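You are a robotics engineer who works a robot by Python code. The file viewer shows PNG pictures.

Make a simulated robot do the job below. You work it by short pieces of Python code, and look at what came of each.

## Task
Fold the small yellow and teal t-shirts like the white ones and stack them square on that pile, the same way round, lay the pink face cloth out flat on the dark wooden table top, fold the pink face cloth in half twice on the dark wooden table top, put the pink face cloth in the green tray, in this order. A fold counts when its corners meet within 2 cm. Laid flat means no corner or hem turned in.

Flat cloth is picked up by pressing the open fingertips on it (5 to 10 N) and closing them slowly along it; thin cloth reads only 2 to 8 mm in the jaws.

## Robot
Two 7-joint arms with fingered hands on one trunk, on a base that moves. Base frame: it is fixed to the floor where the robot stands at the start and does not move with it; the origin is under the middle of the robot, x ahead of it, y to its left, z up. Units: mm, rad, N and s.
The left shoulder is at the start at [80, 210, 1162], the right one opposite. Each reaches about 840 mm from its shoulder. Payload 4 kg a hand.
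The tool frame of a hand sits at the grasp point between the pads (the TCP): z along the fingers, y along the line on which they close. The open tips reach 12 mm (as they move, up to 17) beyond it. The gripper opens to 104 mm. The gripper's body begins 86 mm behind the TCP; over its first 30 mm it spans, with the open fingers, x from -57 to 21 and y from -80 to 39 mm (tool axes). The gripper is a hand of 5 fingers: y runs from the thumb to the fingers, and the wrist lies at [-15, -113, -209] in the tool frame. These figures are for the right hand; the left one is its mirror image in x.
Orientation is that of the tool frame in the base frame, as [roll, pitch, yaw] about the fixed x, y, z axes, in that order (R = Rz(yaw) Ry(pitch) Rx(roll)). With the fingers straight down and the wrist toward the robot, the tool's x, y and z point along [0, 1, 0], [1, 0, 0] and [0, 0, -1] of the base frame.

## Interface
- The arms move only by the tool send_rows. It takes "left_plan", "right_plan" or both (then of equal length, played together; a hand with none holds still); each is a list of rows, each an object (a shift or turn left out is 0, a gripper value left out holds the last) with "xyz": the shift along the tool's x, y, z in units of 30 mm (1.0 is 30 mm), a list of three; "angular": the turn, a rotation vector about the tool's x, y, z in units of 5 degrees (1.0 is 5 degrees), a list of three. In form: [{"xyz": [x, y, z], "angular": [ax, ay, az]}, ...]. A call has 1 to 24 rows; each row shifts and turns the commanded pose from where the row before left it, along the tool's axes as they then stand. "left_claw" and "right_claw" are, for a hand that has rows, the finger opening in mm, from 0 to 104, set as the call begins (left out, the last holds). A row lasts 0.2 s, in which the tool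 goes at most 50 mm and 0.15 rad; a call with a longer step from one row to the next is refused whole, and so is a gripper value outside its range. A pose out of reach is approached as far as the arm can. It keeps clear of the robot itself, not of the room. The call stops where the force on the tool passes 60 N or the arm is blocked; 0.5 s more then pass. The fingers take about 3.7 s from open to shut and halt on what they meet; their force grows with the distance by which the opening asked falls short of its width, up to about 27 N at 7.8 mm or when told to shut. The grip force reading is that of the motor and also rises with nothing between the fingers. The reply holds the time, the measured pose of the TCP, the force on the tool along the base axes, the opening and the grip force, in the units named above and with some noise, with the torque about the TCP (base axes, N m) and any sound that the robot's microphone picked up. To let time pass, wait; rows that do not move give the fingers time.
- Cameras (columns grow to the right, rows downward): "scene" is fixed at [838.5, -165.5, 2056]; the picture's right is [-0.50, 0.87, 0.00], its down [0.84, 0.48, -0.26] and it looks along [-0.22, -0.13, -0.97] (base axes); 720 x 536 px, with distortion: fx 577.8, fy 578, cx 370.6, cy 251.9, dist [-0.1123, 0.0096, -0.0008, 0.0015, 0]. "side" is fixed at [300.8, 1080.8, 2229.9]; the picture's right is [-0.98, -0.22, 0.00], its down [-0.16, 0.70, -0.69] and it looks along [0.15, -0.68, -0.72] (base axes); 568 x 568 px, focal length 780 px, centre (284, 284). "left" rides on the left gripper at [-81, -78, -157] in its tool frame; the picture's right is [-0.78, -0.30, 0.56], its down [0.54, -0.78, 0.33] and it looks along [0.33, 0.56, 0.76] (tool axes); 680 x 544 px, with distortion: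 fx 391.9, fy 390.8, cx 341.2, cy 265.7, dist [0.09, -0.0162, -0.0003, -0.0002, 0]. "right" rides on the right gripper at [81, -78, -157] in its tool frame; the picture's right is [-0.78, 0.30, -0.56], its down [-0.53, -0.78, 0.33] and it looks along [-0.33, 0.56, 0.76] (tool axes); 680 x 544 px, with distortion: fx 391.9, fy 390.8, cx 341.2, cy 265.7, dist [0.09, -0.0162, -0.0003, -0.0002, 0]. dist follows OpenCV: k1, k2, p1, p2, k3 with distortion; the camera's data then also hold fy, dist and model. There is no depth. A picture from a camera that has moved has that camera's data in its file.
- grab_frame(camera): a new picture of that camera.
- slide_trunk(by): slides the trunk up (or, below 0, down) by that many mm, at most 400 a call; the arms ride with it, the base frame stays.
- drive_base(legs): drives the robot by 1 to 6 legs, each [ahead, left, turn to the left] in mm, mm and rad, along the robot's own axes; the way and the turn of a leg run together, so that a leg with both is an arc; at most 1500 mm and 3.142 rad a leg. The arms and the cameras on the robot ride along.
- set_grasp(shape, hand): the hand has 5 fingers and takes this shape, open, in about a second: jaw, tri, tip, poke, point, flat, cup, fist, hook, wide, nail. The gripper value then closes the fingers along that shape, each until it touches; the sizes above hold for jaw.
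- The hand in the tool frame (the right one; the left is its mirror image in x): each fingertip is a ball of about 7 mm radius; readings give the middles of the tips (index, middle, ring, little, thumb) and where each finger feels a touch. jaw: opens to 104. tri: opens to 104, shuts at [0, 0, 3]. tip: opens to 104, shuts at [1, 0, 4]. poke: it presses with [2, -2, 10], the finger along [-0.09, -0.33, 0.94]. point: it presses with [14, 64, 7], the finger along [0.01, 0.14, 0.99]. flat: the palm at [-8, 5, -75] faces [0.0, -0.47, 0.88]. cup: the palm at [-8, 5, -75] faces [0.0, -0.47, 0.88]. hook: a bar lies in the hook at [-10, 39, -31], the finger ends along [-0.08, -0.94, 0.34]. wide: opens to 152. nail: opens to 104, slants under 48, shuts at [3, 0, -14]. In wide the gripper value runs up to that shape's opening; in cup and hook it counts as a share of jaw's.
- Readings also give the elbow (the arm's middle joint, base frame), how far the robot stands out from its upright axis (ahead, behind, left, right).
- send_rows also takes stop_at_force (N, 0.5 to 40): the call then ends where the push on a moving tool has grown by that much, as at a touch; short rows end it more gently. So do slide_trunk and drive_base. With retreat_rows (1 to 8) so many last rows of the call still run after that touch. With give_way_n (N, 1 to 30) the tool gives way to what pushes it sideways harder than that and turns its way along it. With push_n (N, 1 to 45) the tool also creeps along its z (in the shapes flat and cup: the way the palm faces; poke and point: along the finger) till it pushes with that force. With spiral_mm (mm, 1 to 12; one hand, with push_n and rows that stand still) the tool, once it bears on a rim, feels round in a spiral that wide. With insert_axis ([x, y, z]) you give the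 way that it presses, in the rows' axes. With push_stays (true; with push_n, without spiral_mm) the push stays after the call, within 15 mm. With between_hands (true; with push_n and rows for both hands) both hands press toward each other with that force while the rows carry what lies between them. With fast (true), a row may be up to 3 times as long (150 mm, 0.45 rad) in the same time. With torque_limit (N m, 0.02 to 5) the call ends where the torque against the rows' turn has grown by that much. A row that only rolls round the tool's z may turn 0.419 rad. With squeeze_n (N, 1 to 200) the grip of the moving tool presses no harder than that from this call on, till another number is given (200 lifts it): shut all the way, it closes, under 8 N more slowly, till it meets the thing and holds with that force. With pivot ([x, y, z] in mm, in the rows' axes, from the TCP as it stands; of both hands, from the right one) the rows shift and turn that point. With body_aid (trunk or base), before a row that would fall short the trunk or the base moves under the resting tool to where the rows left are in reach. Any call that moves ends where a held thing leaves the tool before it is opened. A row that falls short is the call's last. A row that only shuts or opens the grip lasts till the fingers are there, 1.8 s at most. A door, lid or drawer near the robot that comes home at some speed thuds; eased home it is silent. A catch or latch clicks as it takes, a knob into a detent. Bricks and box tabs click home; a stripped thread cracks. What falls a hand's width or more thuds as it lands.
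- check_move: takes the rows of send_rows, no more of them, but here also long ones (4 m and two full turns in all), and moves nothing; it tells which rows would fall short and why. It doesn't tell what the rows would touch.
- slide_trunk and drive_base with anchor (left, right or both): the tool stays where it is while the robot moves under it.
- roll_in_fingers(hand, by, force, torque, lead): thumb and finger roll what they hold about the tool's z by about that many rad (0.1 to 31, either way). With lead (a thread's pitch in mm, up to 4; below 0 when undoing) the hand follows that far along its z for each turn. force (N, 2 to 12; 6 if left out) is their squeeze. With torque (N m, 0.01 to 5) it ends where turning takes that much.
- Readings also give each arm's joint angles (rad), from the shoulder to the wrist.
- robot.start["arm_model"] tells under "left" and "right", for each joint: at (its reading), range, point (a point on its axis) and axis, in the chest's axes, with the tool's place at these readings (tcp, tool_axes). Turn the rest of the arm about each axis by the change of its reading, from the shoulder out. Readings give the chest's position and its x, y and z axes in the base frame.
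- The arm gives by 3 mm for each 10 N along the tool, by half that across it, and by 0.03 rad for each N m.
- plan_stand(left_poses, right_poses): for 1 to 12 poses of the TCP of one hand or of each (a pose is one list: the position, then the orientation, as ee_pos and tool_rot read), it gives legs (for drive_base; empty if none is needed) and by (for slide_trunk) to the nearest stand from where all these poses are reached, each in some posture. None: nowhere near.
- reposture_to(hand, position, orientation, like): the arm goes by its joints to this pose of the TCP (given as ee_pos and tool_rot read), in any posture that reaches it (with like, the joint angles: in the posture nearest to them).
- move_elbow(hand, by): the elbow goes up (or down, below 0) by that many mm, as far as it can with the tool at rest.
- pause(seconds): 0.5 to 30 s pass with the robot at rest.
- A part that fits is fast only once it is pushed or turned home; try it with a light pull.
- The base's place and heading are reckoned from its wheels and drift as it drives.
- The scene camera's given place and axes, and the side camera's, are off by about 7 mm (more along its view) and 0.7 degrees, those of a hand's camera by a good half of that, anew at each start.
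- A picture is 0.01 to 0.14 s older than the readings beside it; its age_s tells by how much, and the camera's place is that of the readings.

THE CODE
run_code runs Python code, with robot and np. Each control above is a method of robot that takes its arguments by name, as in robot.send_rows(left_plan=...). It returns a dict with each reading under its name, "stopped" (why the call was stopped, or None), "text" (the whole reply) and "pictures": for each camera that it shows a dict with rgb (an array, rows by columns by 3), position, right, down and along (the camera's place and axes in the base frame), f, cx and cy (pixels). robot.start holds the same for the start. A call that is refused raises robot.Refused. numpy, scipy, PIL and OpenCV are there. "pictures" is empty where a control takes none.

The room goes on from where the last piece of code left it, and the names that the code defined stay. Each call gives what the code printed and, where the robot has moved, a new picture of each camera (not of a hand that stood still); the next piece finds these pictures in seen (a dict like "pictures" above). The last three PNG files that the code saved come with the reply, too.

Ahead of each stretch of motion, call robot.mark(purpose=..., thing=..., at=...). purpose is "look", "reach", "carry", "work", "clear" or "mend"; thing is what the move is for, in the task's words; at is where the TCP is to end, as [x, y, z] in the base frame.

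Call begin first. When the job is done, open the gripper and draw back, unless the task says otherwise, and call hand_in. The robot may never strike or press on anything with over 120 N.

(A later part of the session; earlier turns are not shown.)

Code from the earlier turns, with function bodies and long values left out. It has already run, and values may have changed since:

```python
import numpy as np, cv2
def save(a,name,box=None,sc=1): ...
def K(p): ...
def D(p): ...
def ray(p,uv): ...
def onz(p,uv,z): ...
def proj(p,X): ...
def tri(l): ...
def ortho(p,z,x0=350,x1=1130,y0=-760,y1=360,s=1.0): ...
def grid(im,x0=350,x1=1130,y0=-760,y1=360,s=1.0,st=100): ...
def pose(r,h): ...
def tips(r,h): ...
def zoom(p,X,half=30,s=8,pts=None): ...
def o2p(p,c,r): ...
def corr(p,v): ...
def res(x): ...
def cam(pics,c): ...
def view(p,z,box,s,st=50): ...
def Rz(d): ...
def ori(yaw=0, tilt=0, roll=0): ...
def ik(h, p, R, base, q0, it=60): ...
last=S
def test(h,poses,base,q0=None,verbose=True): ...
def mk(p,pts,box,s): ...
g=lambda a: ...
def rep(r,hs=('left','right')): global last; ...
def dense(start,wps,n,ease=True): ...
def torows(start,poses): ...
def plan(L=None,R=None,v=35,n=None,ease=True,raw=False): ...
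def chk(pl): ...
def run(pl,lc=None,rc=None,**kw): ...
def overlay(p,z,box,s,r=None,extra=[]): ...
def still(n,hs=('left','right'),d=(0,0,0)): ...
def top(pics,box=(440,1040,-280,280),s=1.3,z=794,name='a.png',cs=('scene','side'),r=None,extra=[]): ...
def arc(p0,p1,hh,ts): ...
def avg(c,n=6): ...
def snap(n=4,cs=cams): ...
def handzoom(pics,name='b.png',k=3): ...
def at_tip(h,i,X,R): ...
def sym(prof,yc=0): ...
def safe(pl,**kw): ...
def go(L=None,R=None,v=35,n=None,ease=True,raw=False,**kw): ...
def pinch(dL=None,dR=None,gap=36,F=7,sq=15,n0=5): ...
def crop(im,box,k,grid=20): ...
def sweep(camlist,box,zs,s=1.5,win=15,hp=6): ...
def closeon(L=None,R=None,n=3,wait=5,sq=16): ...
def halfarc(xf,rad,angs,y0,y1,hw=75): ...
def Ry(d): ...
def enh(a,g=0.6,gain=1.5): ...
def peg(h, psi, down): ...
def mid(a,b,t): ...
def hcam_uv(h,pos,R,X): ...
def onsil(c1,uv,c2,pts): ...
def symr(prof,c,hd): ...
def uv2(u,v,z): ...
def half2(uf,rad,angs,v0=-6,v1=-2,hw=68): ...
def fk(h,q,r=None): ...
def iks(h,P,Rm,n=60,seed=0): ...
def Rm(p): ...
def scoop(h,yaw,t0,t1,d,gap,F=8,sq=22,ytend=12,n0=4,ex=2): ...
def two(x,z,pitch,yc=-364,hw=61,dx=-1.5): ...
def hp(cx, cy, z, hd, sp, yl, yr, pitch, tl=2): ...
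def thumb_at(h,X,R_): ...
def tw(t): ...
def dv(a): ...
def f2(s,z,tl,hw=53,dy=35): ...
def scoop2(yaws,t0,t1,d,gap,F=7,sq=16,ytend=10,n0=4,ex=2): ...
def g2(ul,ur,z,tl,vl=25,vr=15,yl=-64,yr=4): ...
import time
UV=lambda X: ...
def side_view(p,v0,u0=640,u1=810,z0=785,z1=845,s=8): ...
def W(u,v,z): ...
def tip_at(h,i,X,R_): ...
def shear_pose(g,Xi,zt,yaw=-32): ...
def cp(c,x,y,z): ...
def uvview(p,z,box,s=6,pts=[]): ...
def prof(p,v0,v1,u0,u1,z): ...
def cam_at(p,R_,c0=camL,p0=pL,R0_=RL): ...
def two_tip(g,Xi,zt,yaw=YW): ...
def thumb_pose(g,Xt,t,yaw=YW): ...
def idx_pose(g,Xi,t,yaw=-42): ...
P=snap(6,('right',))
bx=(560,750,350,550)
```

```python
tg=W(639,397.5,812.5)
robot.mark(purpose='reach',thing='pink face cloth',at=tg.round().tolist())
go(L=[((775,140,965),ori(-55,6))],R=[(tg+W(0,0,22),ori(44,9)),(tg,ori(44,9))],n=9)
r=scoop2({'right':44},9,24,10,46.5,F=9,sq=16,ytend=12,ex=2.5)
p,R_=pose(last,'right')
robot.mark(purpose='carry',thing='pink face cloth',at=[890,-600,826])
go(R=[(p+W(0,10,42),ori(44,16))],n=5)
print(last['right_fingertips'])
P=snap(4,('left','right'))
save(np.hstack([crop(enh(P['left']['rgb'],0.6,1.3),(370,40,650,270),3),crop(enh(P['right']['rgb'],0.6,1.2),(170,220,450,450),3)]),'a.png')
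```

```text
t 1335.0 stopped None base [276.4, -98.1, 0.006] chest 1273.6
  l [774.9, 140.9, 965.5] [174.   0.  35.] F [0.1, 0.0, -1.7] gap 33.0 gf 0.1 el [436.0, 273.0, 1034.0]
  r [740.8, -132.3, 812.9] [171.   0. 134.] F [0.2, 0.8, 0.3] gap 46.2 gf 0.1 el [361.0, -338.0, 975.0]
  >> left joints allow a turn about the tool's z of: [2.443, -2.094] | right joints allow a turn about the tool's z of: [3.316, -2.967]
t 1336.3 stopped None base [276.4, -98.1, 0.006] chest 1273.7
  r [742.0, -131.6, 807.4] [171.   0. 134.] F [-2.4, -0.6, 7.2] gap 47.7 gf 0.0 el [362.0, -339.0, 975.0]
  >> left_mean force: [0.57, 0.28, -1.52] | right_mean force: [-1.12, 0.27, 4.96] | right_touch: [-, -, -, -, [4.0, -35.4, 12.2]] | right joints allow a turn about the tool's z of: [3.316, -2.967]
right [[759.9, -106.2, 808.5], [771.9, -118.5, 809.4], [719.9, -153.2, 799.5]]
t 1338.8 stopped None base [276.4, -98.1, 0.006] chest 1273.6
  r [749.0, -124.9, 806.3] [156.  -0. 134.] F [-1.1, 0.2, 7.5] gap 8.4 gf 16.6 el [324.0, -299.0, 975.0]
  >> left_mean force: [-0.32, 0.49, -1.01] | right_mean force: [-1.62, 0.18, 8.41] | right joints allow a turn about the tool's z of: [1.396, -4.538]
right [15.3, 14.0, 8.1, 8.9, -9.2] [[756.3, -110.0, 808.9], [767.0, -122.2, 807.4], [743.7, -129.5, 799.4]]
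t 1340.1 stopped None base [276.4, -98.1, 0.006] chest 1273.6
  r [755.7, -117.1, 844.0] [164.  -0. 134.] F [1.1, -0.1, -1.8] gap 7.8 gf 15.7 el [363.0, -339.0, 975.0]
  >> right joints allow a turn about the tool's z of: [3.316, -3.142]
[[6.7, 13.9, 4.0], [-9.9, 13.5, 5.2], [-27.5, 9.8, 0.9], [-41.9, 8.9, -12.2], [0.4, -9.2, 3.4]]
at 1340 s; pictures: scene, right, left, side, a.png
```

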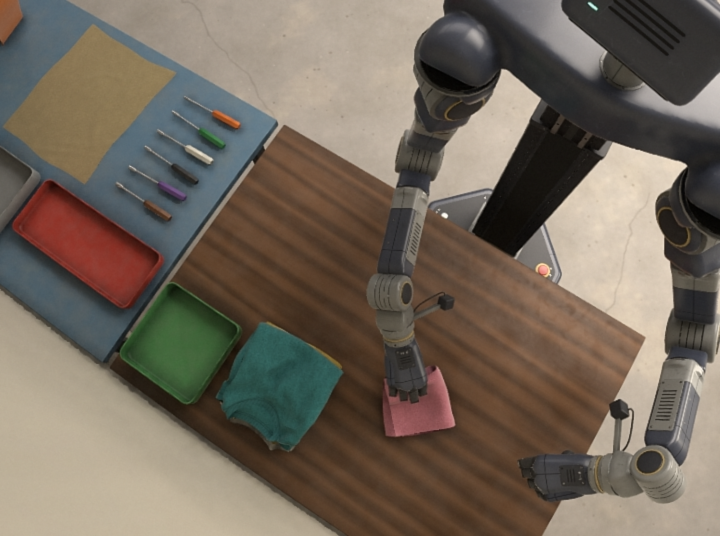

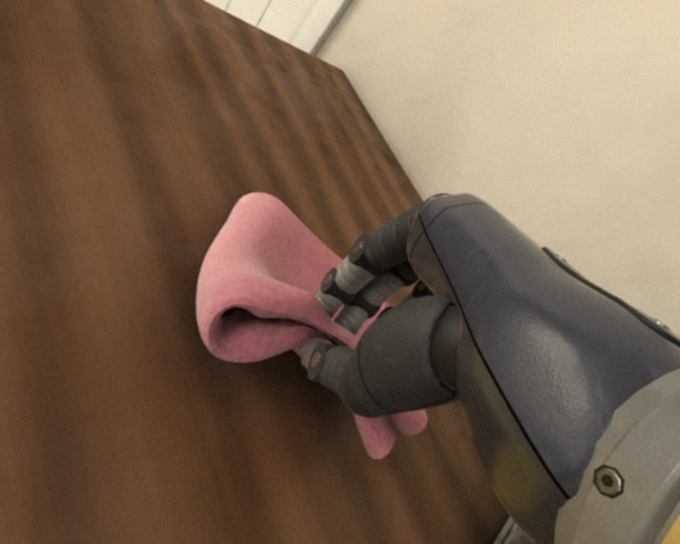

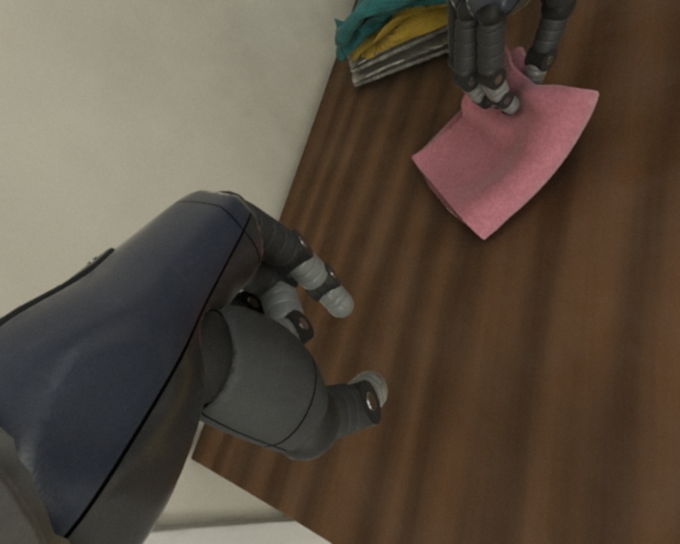

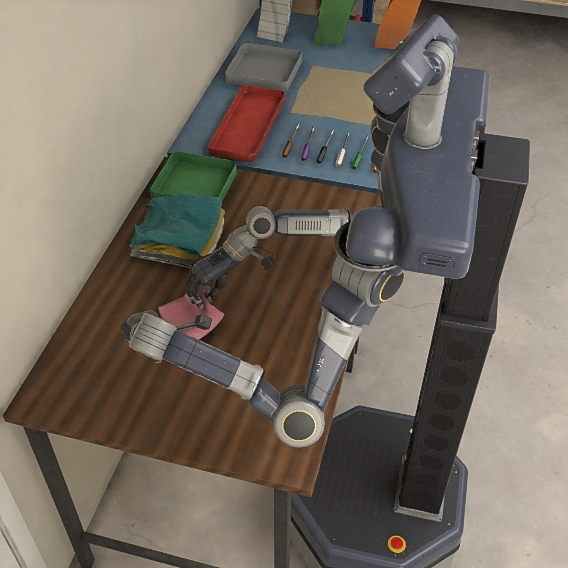

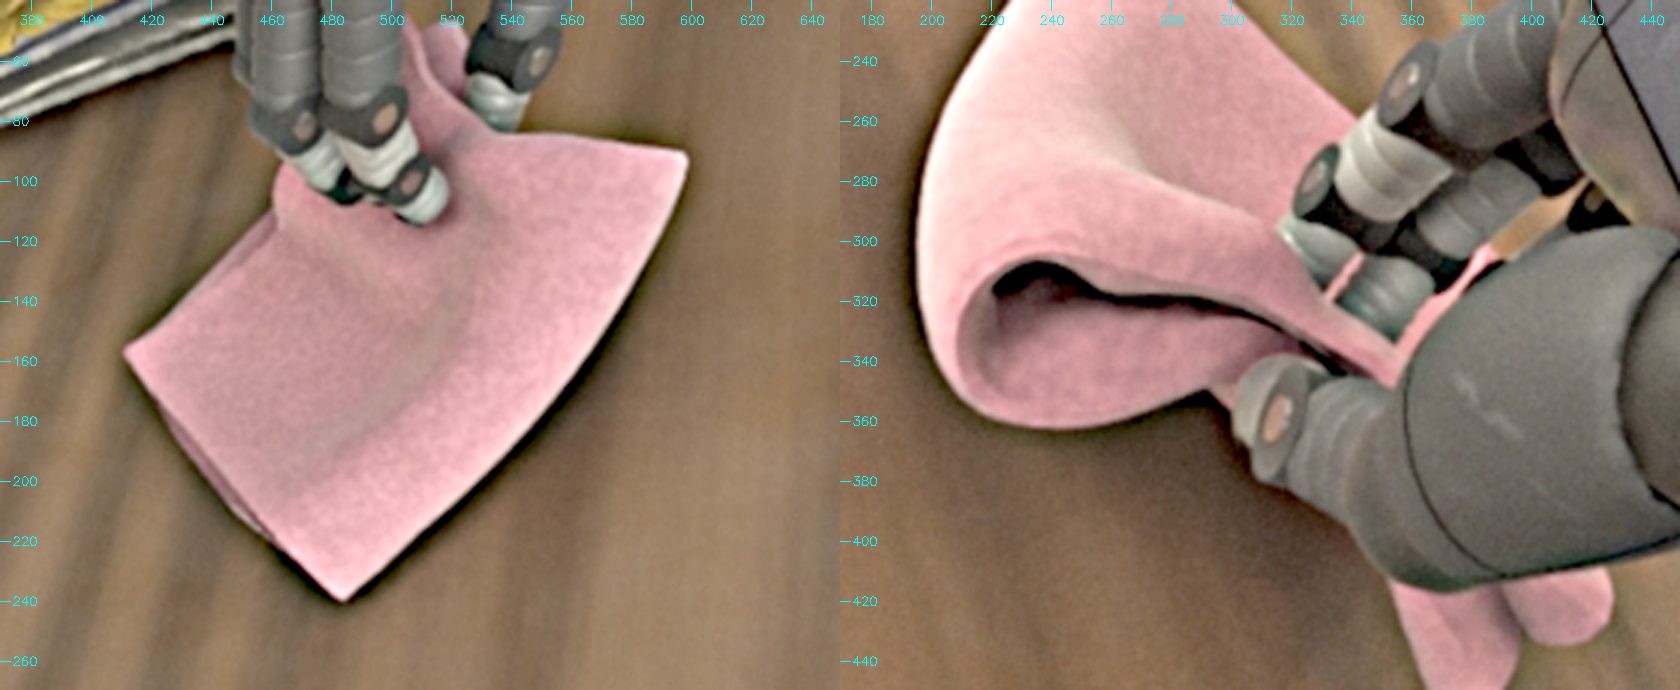

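```python
ws=[((778,-98,895),ori(40,16)),((800,-110,965),ori(25,16)),((850,-160,1065),ori(0,18))]
go(R=ws,v=24)
print(last['right_fingertips'])
r=rep(robot.drive_base(legs=[[52,-258,-0.006]]))
print(last['right_fingertips'])
P=snap(4,('left','right','scene','side'))
```

```text
t 1343.5 stopped None base [276.4, -98.1, 0.006] chest 1273.0
  r [849.1, -159.0, 1065.2] [162.   0.  90.] F [0.6, 1.0, -2.7] gap 7.5 gf 15.3 el [532.0, -354.0, 1035.0]
  >> right joints allow a turn about the tool's z of: [2.967, -3.665]
[[6.1, 13.2, 4.6], [-9.9, 13.5, 5.2], [-26.7, 9.9, 1.3], [-41.9, 8.9, -12.2], [-3.3, -9.1, 1.8]]
t 1345.9 stopped None base [323.7, -357.5, -0.003] chest 1273.0
  l [827.8, -118.1, 965.1] [174.   0.  35.] F [-0.7, 1.4, -1.0] gap 33.0 gf 0.1 el [489.0, 17.0, 1034.0]
  r [901.6, -418.5, 1064.8] [162.   0.  90.] F [0.8, 2.1, -2.8] gap 7.5 gf 16.1 el [583.0, -611.0, 1035.0]
[[6.1, 13.2, 4.6], [-9.9, 13.5, 5.2], [-26.7, 9.9, 1.3], [-41.9, 8.9, -12.2], [-3.3, -9.1, 1.8]]
at 1347 s; pictures: scene, right, left, side
```

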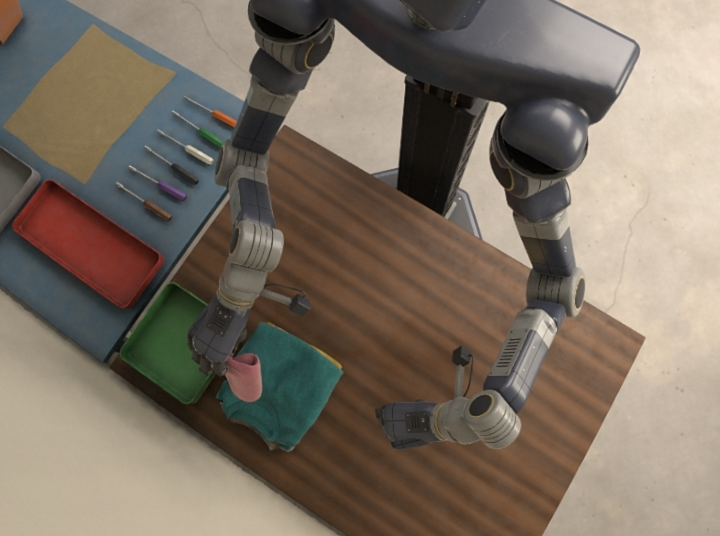

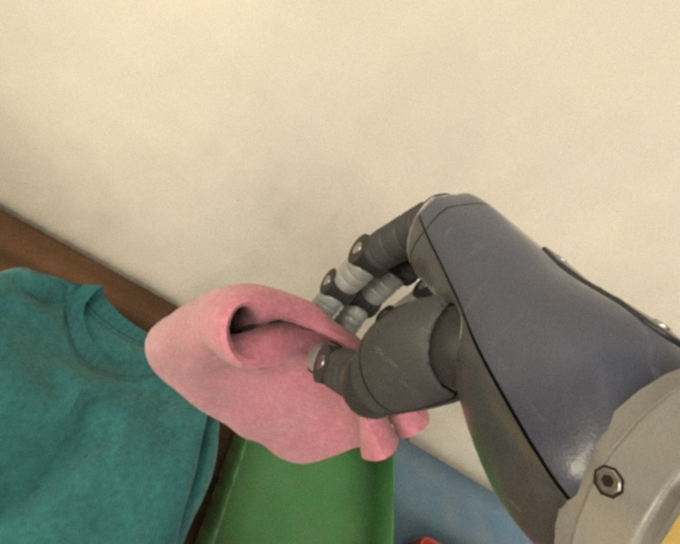

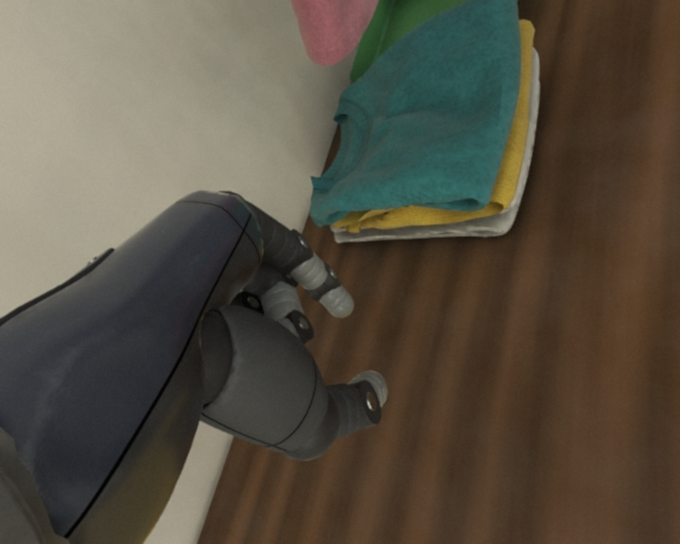

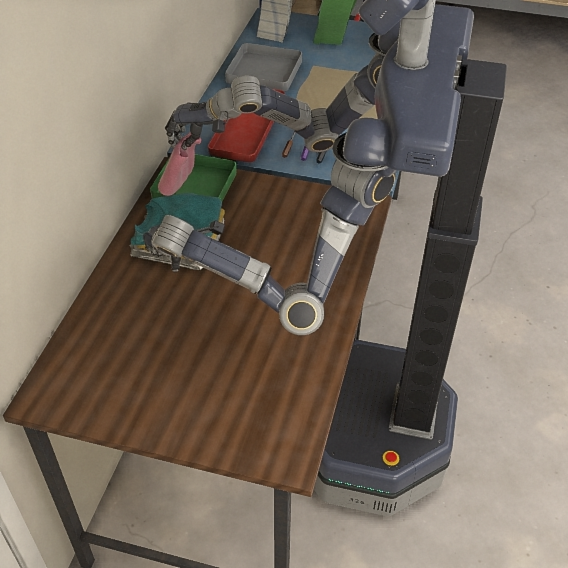

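```python
go(R=[((935,-560,1055),ori(-1,22)),((960,-592,990),ori(-2,25))],v=28)
P=snap(6,('right','scene','side'))
bx=(780,1100,-770,-440)
save(np.hstack([enh(overlay(P['right'],z,bx,2.4),.7,1.2) for z in(797,835)]),'a.png')
print(P['right']['position'])
```

```text
t 1349.7 stopped None base [323.7, -357.4, -0.003] chest 1273.2
  r [959.4, -591.1, 990.9] [155.   0.  88.] F [-0.3, 0.3, -2.8] gap 7.2 gf 16.0 el [501.0, -645.0, 1000.0]
  >> right joints allow a turn about the tool's z of: [3.142, -3.316]
[ 826.2 -504.9 1101. ]
at 1350 s; pictures: scene, right, side, a.png
```

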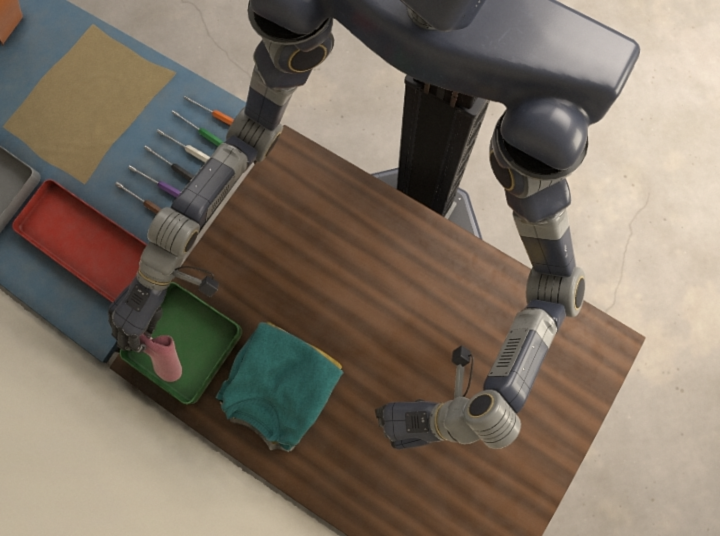

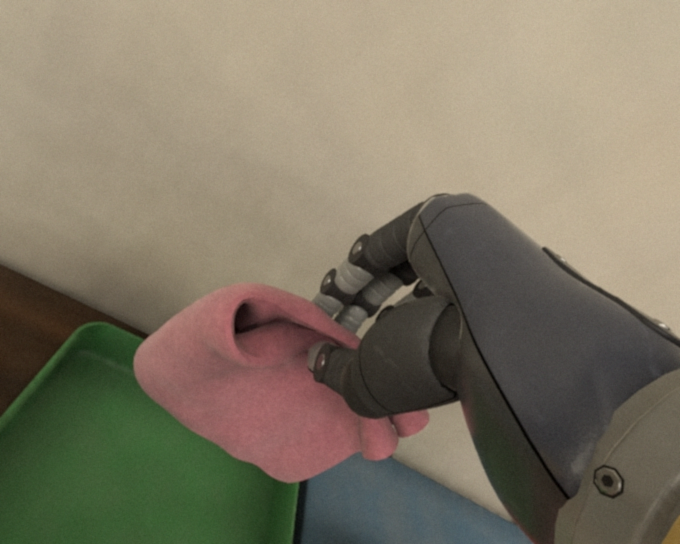

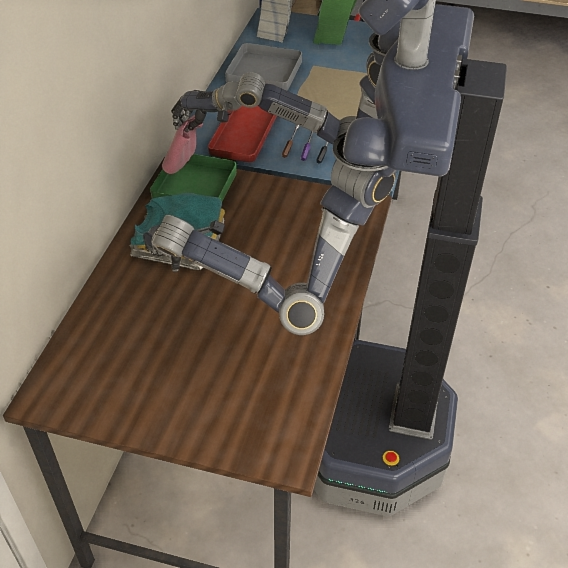

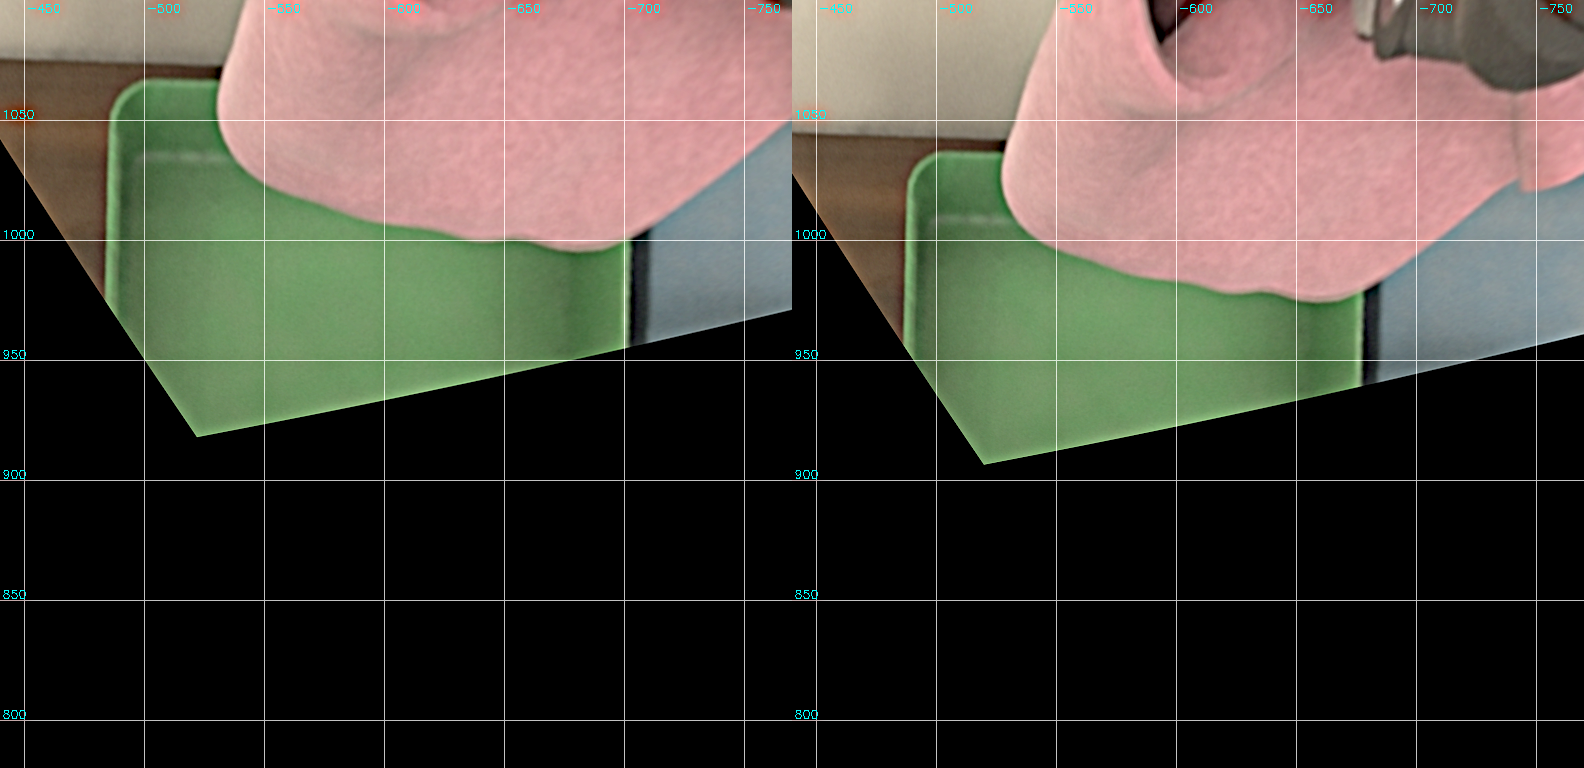

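```python
import time, inspect
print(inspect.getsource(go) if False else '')
rep(last,('right','left'))
P={}
for c in ('scene','side','right'):
    P[c]=robot.grab_frame(camera=c)['pictures'][c]
from PIL import Image
Image.fromarray(P['right']['rgb']).save('/tmp/a_right.png')
Image.fromarray(P['scene']['rgb']).resize((1440,1072),Image.LANCZOS).save('/tmp/a_scene.png')
Image.fromarray(P['side']['rgb']).resize((1136,1136),Image.LANCZOS).save('/tmp/a_side.png')
```

```text

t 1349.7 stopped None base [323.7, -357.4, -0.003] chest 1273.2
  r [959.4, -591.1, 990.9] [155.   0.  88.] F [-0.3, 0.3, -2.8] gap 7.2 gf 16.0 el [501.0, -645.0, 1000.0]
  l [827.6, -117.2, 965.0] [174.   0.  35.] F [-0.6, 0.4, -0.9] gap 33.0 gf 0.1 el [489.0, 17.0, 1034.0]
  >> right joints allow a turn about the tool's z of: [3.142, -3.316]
at 1350 s; pictures: a_right.png, a_scene.png, a_side.png
```

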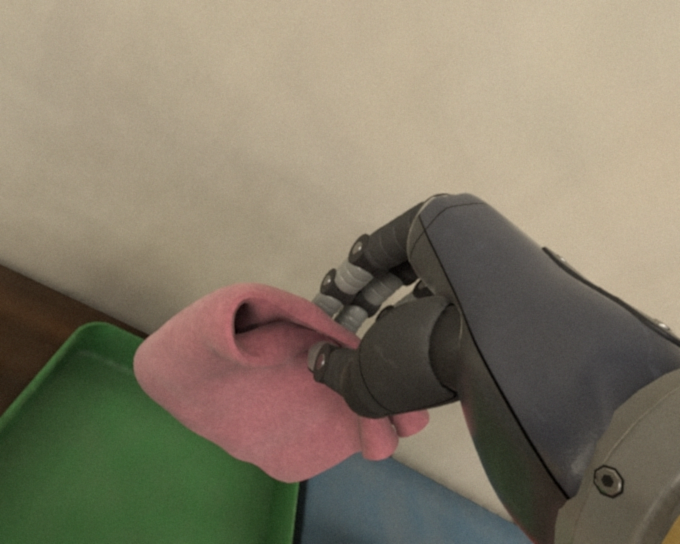

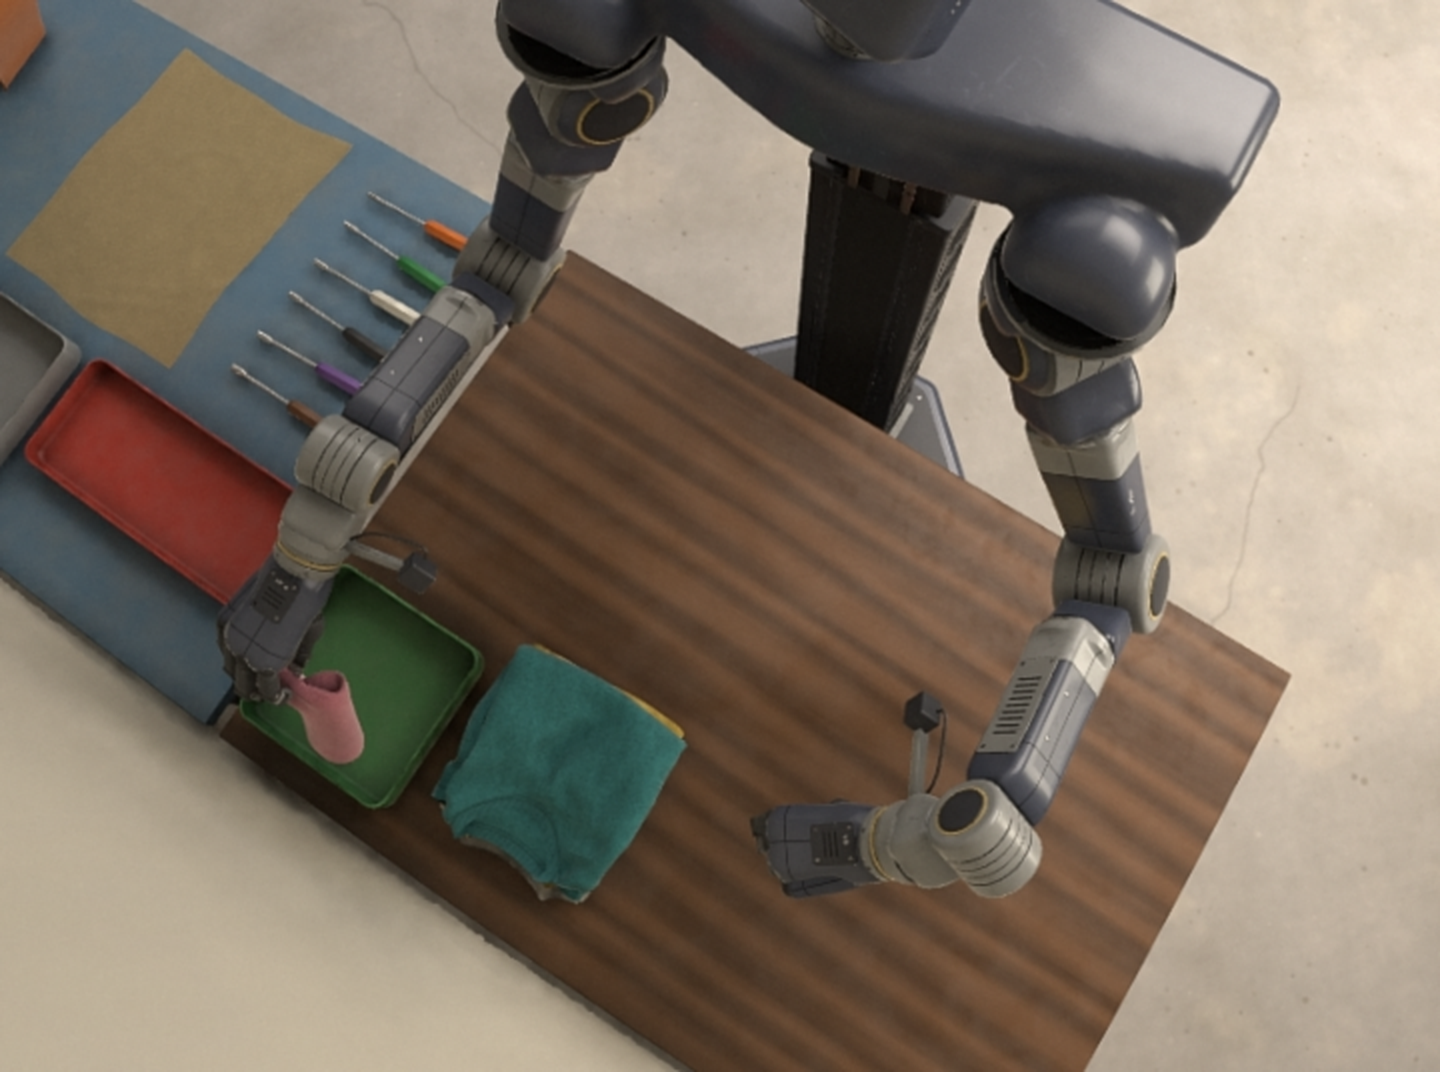

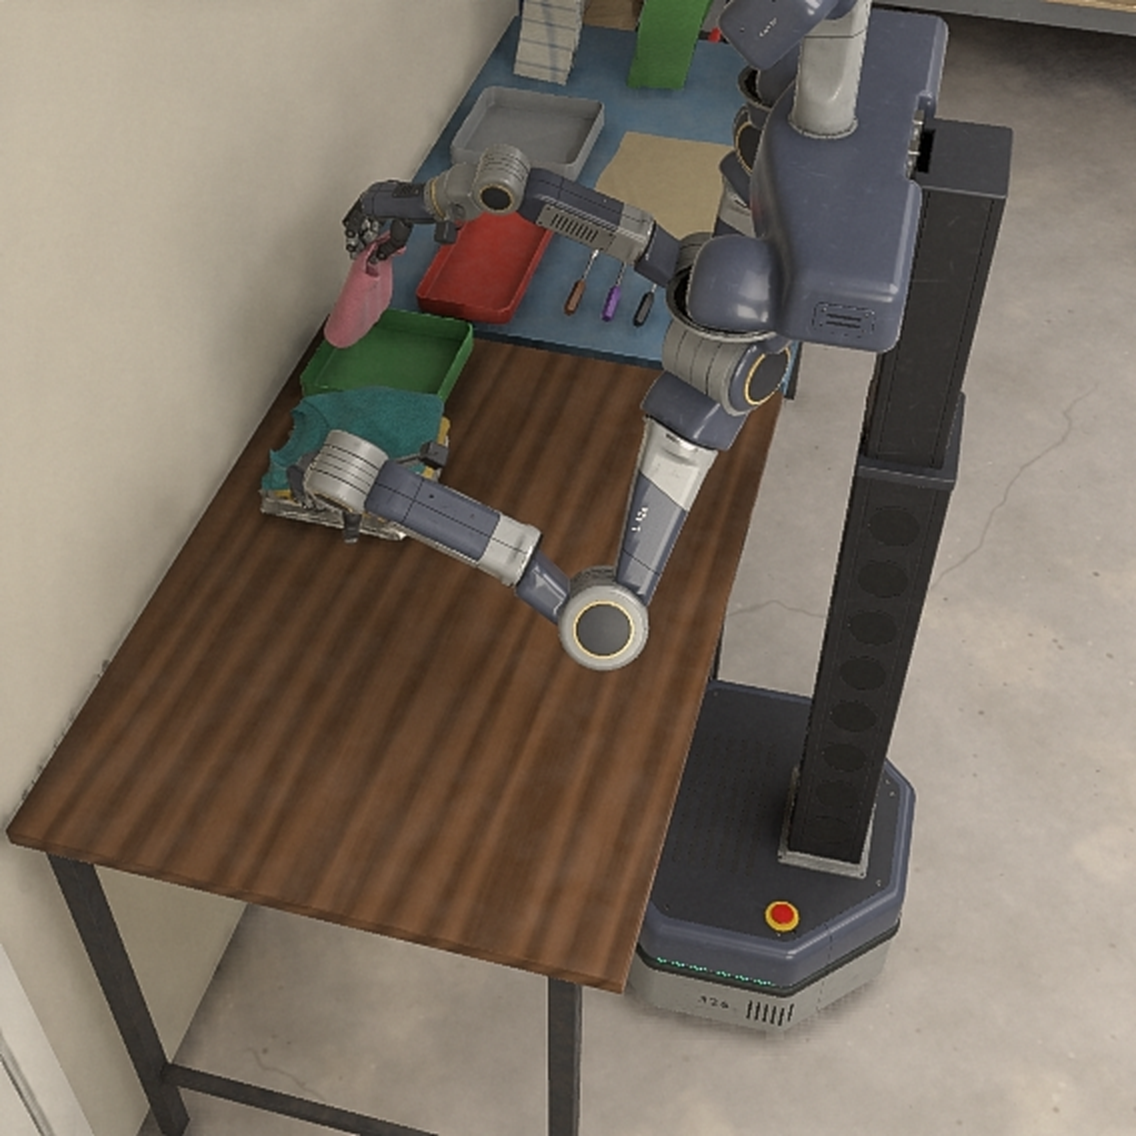

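```python
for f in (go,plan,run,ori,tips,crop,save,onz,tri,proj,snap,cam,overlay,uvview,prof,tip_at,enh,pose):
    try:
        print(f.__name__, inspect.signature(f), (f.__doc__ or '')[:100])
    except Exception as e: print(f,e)
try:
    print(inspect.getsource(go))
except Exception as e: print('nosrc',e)
print(tips(last,'right'))
Image.fromarray(P['scene']['rgb'][270:420,90:260]).resize((1190,1050),Image.BICUBIC).save('/tmp/b_scene.png')
Image.fromarray(P['side']['rgb'][90:220,130:260]).resize((1040,1040),Image.BICUBIC).save('/tmp/b_side.png')
```

```text
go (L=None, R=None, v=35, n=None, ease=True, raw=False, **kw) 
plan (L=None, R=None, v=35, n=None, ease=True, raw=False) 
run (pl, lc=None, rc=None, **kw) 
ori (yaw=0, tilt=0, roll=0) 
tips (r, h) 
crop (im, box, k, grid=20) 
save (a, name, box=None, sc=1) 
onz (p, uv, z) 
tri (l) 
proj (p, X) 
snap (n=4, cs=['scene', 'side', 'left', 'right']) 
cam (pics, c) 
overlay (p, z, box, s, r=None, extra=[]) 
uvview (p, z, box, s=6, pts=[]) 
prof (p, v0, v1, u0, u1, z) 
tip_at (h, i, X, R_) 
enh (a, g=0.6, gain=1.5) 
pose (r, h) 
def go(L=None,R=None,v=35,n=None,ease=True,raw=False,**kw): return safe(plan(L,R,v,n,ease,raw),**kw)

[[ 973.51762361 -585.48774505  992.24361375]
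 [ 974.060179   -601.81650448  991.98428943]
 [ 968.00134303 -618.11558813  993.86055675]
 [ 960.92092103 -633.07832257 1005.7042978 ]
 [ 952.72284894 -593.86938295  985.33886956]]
at 1350 s; pictures: b_scene.png, b_side.png
```

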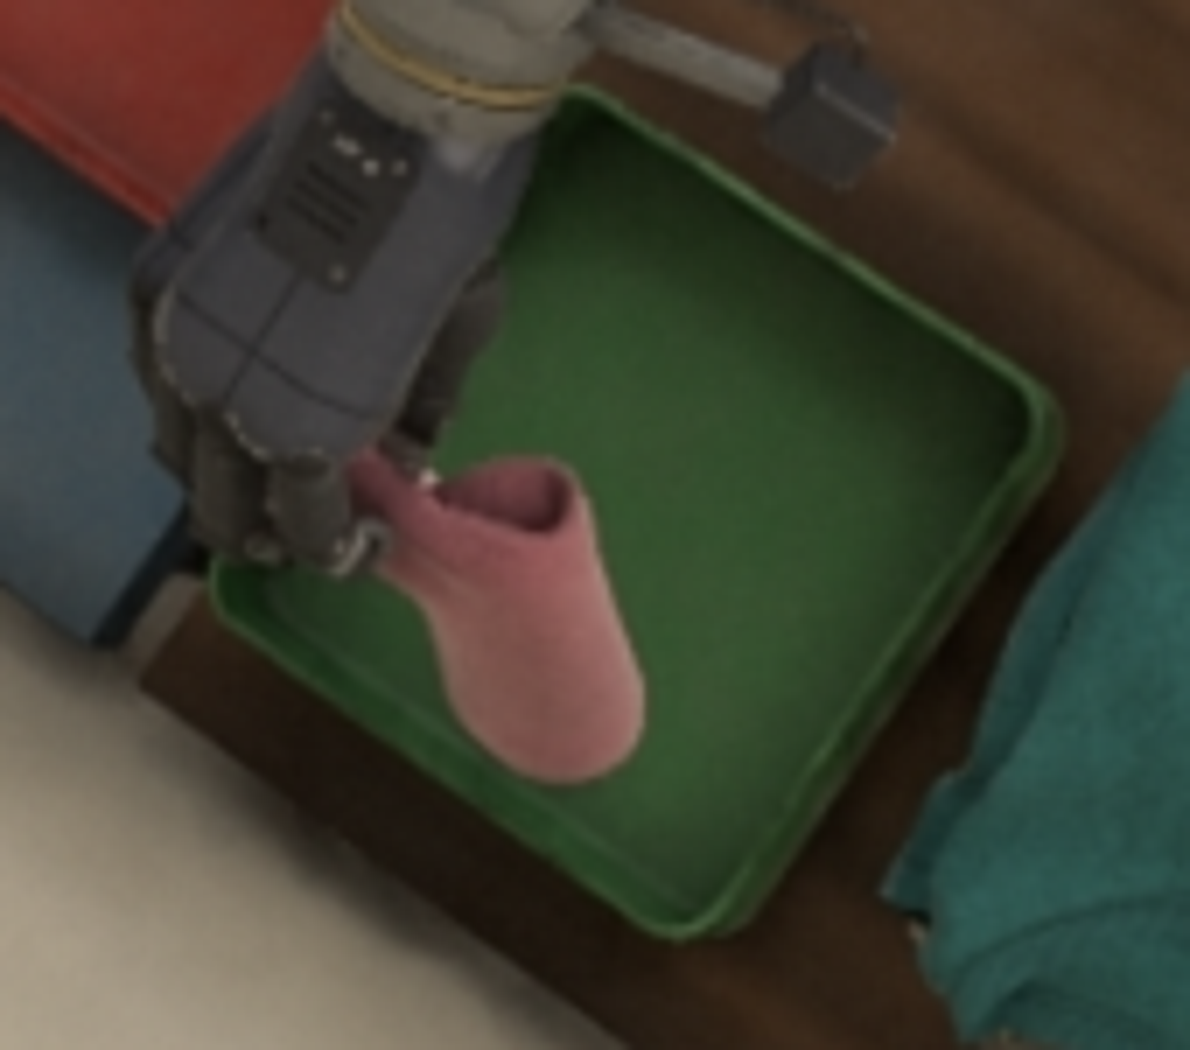

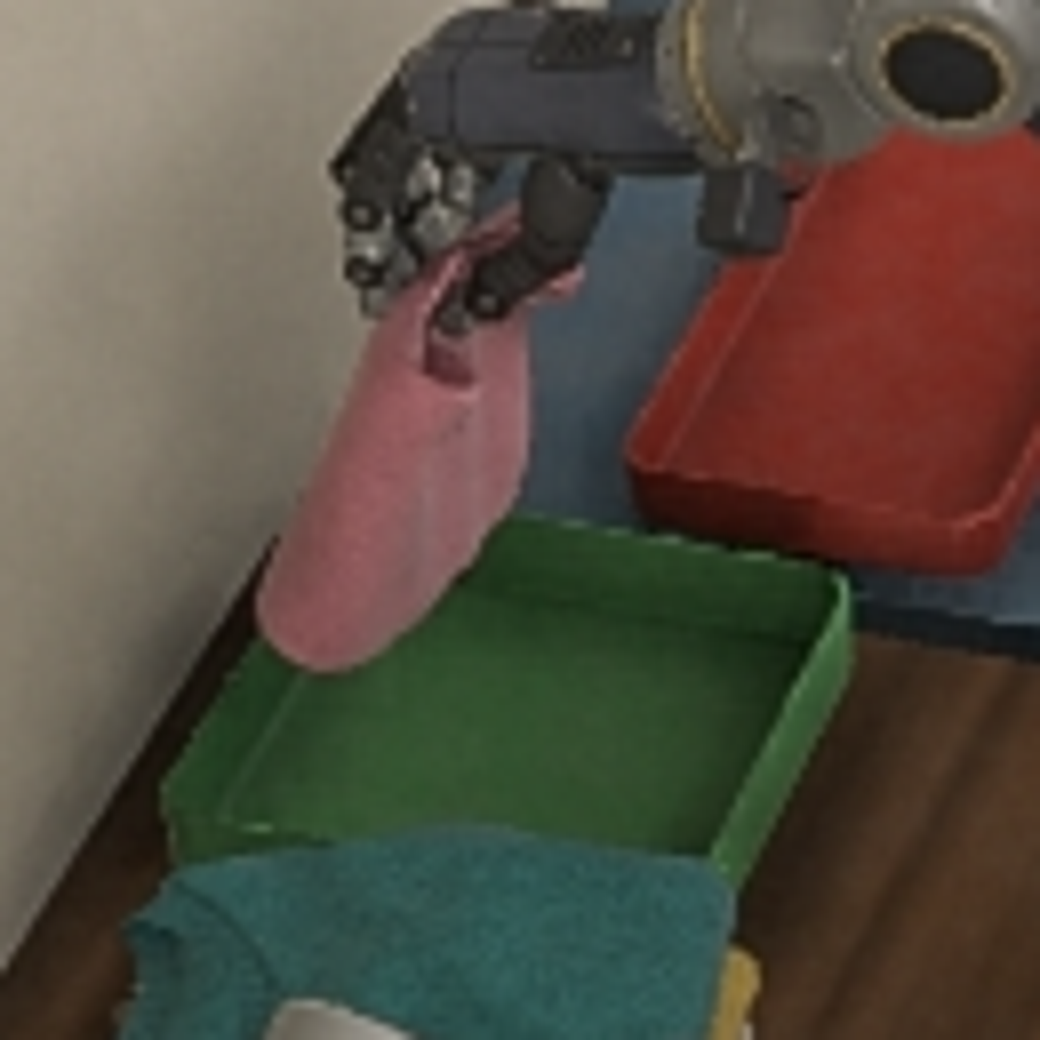

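```python
S=cam(P,'scene'); Sd=cam(P,'side'); Rr=P['right']
print(tri([(S,(172,378)),(Sd,(170,171))]))
print(tri([(S,(172,378)),(Rr,(140,368))]))
for uv in [(135,365),(160,405),(230,450),(290,482),(360,452),(380,458),(428,420),(245,284),(232,345)]:
    print(uv,[onz(Rr,uv,z).round() .tolist() for z in (980,940,900,870)])
Image.fromarray(crop(enh(P['right']['rgb'],.8,1.1),(100,250,460,520),3)).save('/tmp/c.png')
```

```text
(array([ 997.8, -559.5,  865.2]), [6.7, 6.7])
(array([ 999. , -543.9,  865.7]), [13.0, 13.0])
(135, 365) [[912.0, -517.0, 980.0], [940.0, -521.0, 940.0], [968.0, -525.0, 900.0], [989.0, -528.0, 870.0]]
(160, 405) [[902.0, -529.0, 980.0], [927.0, -537.0, 940.0], [953.0, -545.0, 900.0], [971.0, -552.0, 870.0]]
(230, 450) [[897.0, -556.0, 980.0], [920.0, -572.0, 940.0], [944.0, -589.0, 900.0], [961.0, -602.0, 870.0]]
(290, 482) [[894.0, -580.0, 980.0], [917.0, -605.0, 940.0], [939.0, -629.0, 900.0], [956.0, -648.0, 870.0]]
(360, 452) [[916.0, -612.0, 980.0], [946.0, -648.0, 940.0], [976.0, -684.0, 900.0], [998.0, -710.0, 870.0]]
(380, 458) [[918.0, -624.0, 980.0], [948.0, -663.0, 940.0], [978.0, -703.0, 900.0], [1001.0, -732.0, 870.0]]
(428, 420) [[952.0, -662.0, 980.0], [993.0, -714.0, 940.0], [1035.0, -766.0, 900.0], [1066.0, -805.0, 870.0]]
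(245, 284) [[973.0, -542.0, 980.0], [1022.0, -555.0, 940.0], [1071.0, -567.0, 900.0], [1107.0, -576.0, 870.0]]
(232, 345) [[936.0, -545.0, 980.0], [973.0, -559.0, 940.0], [1009.0, -572.0, 900.0], [1036.0, -582.0, 870.0]]
at 1350 s; pictures: c.png
```

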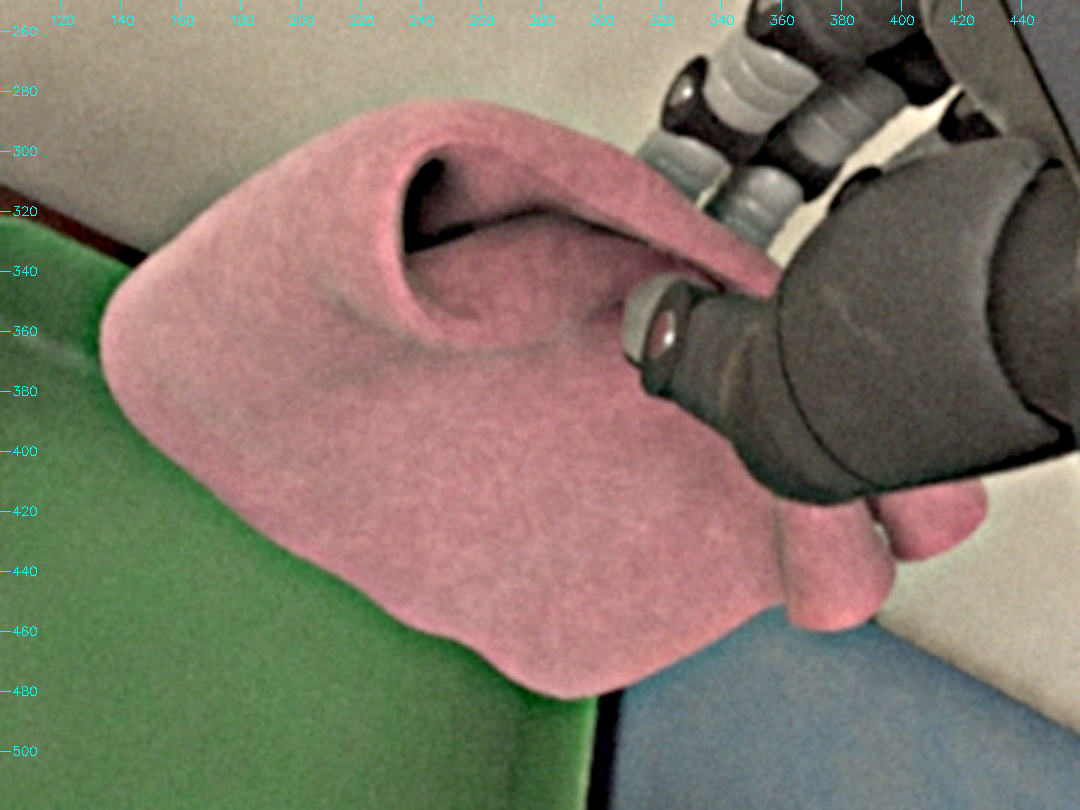

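```python
robot.mark(purpose='carry',thing='pink face cloth into the green tray',at=[897,-576,826])
r=go(R=[((966,-578,968),ori(2,28)),((976,-574,940),ori(4,31))],v=12)
P=snap(3,['scene','side','right'])
Image.fromarray(P['scene']['rgb'][270:420,90:260].astype(np.uint8)).resize((1020,900),Image.BICUBIC).save('/tmp/b_scene.png')
Image.fromarray(P['side']['rgb'][90:220,130:260].astype(np.uint8)).resize((910,910),Image.BICUBIC).save('/tmp/b_side.png')
Image.fromarray(crop(enh(P['right']['rgb'],.8,1.1),(40,230,460,544),2)).save('/tmp/c.png')
```

```text
t 1351.6 stopped None base [323.7, -357.4, -0.003] chest 1273.2
  r [976.6, -574.7, 940.0] [149.   0.  94.] F [0.1, 1.1, -1.3] gap 7.2 gf 16.6 el [480.0, -636.0, 991.0]
  >> right joints allow a turn about the tool's z of: [3.142, -3.316]
at 1352 s; pictures: scene, right, side, b_scene.png, b_side.png, c.png
```

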